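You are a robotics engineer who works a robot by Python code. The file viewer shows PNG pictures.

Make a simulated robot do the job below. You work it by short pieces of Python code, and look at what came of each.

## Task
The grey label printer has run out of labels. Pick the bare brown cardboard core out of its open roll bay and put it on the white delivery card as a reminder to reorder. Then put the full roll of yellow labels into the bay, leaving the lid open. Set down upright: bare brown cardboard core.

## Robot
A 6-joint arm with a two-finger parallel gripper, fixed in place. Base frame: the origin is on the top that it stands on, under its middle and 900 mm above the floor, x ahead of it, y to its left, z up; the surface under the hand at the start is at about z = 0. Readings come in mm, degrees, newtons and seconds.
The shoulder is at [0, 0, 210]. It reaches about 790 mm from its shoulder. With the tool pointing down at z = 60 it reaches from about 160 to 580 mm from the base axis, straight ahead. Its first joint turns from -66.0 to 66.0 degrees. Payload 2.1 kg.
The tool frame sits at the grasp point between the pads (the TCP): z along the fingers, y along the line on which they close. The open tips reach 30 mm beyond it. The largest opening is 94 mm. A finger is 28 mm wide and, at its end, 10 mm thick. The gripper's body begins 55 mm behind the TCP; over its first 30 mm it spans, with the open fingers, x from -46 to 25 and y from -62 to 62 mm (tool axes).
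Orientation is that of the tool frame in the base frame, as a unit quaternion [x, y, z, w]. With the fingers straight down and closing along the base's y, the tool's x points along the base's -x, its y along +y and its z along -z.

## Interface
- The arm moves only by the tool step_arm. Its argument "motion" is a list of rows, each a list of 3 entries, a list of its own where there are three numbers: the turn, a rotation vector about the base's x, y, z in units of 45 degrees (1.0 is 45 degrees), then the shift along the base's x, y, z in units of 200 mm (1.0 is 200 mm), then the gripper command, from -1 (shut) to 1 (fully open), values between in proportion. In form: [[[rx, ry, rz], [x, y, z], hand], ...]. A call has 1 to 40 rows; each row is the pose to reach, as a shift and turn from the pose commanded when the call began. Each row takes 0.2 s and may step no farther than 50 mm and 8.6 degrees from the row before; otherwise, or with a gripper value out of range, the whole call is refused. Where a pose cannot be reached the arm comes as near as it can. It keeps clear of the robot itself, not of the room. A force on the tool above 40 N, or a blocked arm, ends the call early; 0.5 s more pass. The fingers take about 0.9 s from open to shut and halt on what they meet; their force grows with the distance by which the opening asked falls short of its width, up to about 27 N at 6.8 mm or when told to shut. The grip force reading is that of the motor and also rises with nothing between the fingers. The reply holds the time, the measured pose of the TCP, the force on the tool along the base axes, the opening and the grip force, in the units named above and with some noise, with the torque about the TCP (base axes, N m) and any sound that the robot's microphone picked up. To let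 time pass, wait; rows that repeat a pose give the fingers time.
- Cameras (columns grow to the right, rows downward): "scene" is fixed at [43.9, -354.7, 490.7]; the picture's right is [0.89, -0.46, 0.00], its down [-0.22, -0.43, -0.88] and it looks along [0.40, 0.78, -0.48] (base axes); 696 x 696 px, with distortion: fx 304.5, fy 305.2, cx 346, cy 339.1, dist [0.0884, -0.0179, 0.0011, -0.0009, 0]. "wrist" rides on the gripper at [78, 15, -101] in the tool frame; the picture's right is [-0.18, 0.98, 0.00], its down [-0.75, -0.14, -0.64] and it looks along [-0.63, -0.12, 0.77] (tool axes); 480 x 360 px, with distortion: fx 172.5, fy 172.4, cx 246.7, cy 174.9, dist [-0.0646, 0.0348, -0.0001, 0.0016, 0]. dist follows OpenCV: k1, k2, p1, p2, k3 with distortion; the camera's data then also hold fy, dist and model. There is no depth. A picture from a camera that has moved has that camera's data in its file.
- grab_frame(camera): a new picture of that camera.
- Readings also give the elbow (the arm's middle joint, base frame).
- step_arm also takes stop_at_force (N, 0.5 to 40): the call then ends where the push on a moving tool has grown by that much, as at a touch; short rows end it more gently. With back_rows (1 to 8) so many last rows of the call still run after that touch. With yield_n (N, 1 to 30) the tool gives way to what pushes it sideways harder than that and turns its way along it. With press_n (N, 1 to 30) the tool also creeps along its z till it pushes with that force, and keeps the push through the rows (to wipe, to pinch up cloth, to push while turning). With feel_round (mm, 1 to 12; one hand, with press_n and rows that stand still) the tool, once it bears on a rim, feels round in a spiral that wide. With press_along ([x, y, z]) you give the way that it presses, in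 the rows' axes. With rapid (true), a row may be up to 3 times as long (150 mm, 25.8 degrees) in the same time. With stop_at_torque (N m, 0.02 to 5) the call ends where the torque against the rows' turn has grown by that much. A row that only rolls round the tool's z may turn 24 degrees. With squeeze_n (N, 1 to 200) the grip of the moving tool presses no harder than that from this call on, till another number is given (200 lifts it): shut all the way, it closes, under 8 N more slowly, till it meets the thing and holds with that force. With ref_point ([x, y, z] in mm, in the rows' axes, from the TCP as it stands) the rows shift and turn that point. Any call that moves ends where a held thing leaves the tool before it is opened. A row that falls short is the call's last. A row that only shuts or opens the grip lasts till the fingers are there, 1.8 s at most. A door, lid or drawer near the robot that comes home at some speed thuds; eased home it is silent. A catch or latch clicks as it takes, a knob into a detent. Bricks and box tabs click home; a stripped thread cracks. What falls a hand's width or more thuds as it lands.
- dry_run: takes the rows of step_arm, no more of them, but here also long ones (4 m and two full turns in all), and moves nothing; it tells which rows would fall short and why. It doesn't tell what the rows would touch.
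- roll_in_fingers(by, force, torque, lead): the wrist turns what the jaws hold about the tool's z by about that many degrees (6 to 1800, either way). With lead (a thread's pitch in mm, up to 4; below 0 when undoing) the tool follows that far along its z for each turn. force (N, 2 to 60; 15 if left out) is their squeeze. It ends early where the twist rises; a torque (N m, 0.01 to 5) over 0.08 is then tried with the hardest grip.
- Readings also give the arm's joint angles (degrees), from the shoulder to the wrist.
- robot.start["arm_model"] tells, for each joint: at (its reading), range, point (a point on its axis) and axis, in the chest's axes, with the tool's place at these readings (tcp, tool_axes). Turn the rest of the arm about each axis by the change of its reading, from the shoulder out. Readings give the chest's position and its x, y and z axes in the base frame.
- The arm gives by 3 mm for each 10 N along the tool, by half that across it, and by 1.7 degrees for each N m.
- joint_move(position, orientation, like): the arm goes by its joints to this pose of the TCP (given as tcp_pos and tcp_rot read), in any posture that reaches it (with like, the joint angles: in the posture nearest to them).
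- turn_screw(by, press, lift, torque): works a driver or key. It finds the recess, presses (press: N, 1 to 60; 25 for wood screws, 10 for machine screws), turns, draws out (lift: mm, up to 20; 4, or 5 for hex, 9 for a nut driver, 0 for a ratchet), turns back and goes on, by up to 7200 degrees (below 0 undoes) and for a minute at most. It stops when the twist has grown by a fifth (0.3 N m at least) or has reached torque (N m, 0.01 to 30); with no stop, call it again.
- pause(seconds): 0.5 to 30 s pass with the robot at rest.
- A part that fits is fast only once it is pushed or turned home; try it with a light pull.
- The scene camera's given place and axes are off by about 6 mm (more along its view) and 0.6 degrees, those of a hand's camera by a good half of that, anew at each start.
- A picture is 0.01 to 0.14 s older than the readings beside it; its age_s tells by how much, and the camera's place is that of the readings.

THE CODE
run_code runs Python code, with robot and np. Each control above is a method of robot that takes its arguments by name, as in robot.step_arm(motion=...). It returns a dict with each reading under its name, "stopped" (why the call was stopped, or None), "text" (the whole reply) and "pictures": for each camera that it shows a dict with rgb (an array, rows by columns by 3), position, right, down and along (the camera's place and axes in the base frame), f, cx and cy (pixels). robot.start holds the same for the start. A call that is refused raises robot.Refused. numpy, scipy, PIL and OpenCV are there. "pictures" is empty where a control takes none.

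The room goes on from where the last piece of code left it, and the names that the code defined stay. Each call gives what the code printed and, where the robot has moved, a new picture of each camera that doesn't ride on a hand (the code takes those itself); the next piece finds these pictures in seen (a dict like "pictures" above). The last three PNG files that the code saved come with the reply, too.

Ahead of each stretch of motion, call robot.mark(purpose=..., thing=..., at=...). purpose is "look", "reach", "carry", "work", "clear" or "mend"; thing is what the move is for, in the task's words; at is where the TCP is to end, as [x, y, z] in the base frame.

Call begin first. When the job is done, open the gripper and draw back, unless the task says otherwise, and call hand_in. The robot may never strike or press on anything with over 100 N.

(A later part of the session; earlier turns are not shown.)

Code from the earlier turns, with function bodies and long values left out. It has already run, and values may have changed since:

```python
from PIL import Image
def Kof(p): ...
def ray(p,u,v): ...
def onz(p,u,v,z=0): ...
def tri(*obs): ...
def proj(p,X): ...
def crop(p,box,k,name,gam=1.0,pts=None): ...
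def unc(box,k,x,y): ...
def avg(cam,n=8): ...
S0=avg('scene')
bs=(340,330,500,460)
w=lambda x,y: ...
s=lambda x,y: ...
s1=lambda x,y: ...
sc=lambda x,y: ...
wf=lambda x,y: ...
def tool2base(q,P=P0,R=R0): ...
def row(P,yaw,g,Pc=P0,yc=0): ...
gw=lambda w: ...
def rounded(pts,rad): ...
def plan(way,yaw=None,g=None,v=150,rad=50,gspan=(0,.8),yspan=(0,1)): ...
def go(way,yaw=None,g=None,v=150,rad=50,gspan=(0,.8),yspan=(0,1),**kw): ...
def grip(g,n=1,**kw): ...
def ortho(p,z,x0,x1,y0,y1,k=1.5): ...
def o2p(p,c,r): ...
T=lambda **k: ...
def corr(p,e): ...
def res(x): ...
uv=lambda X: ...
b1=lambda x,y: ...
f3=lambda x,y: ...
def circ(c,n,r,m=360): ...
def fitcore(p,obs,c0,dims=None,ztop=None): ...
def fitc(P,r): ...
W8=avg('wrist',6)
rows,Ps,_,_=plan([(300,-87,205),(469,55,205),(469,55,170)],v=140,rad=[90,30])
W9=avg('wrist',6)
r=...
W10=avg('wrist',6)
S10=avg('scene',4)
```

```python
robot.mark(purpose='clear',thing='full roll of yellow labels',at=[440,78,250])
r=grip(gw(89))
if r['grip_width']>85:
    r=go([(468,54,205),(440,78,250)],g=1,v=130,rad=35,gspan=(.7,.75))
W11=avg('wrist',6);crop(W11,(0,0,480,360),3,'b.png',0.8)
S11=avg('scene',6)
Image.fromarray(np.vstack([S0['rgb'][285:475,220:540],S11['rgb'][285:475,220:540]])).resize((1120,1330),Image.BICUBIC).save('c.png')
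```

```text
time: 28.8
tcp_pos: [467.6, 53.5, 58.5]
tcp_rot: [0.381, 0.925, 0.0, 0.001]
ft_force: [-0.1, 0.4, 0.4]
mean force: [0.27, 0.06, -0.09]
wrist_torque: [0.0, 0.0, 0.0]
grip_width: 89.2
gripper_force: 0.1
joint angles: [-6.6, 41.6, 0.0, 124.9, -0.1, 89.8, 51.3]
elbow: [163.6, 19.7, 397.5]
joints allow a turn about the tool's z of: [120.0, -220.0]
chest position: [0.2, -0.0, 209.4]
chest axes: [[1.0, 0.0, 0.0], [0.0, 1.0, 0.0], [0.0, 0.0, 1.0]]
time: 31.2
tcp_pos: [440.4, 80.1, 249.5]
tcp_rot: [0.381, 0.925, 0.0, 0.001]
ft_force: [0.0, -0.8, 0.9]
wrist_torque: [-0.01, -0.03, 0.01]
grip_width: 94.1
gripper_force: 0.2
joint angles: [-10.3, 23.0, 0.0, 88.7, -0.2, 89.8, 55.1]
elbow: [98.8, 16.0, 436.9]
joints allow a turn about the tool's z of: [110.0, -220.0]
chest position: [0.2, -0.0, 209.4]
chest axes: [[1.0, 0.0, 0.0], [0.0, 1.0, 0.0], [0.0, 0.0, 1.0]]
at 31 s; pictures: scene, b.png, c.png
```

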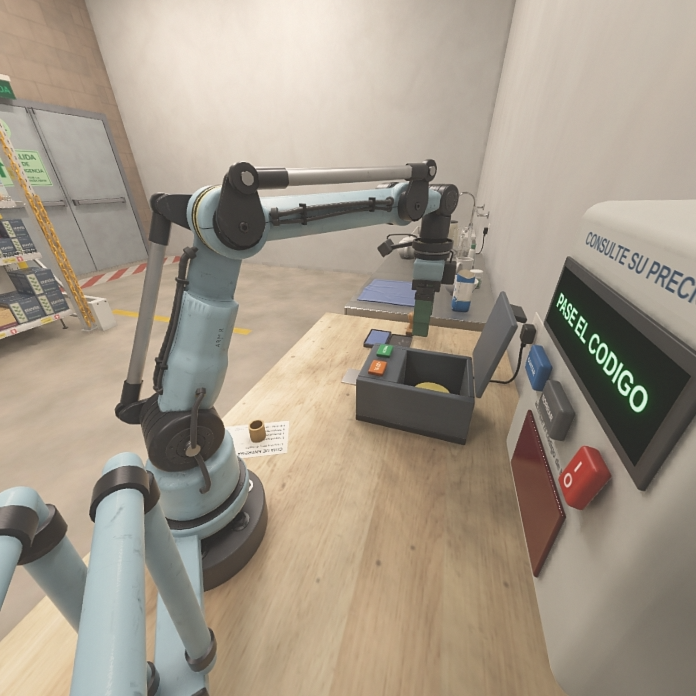

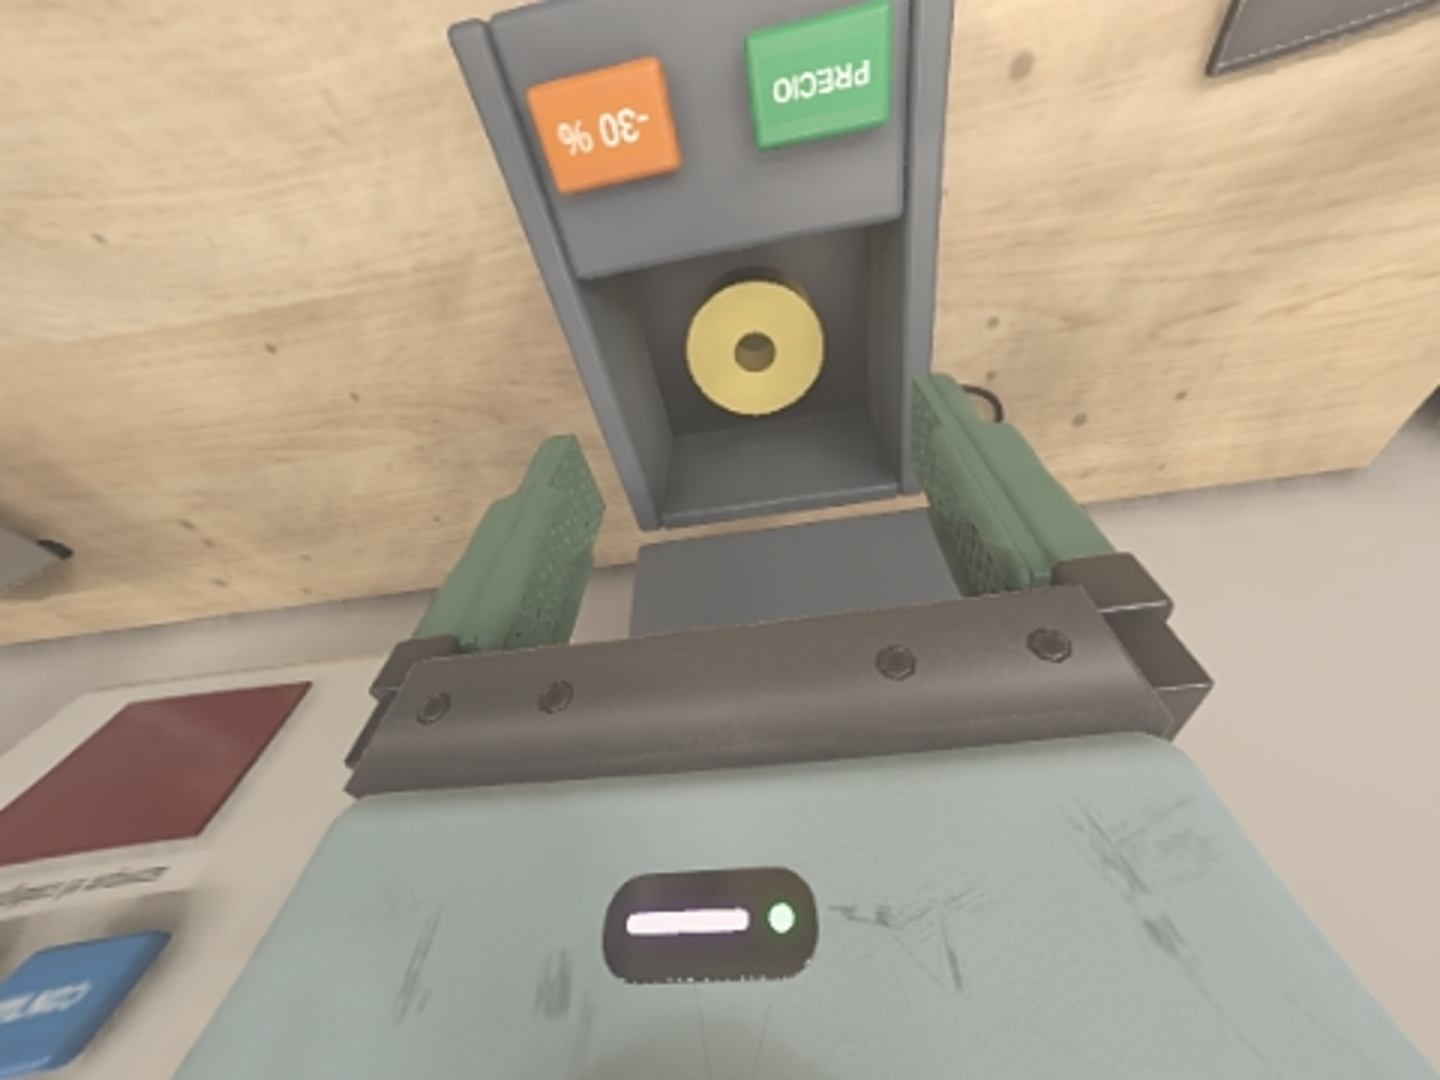

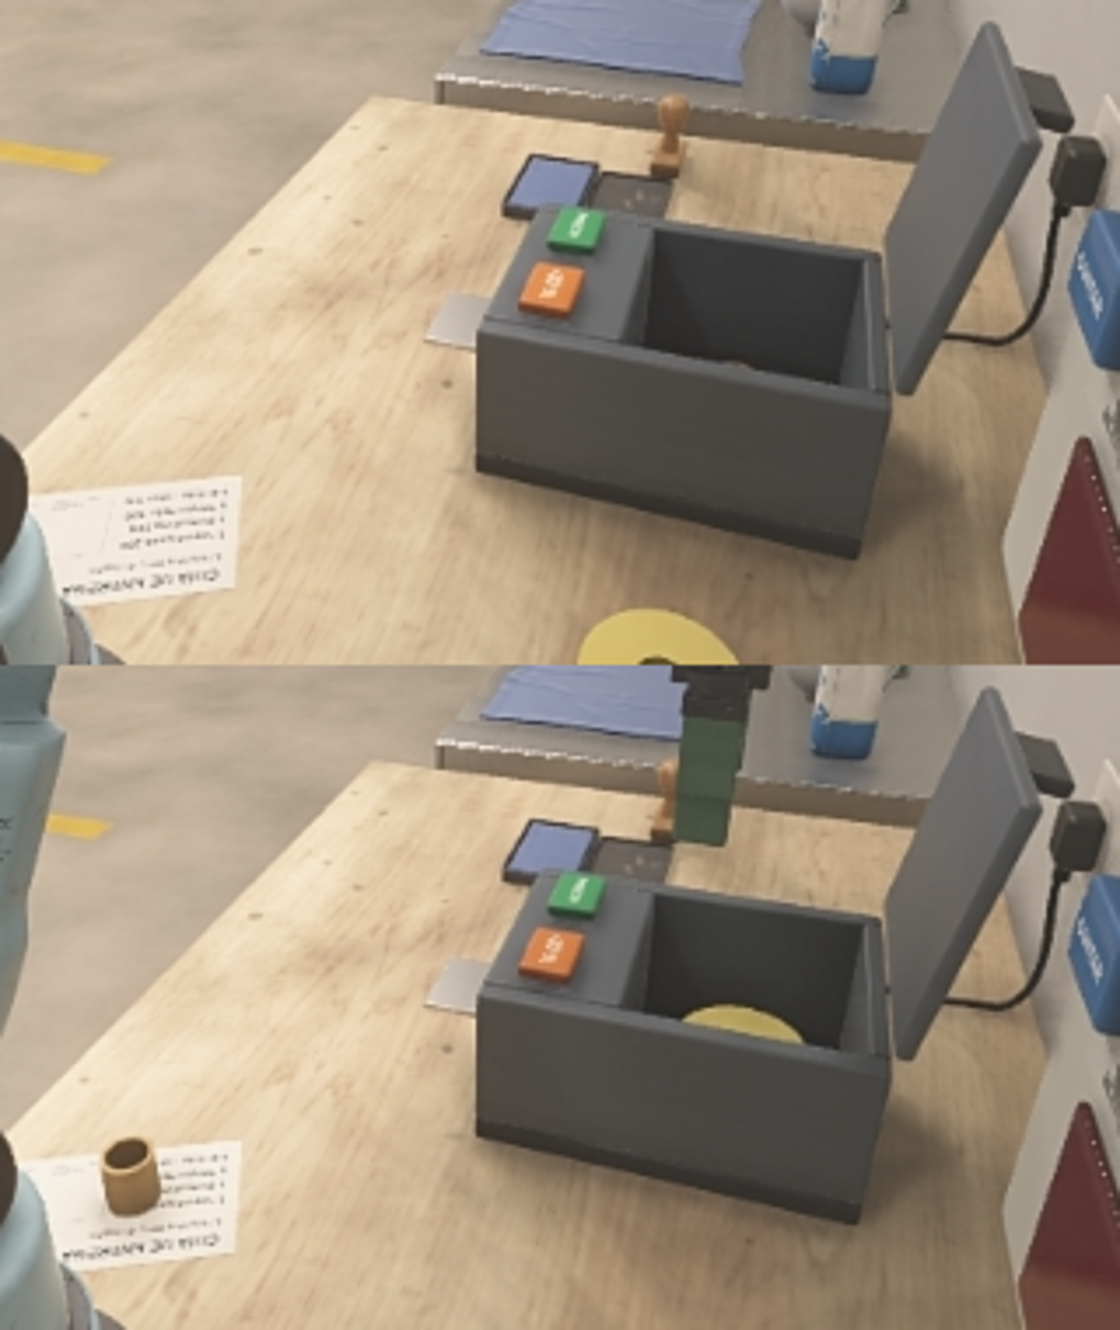

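Request:
hand_in()

```text
Handed in.
```

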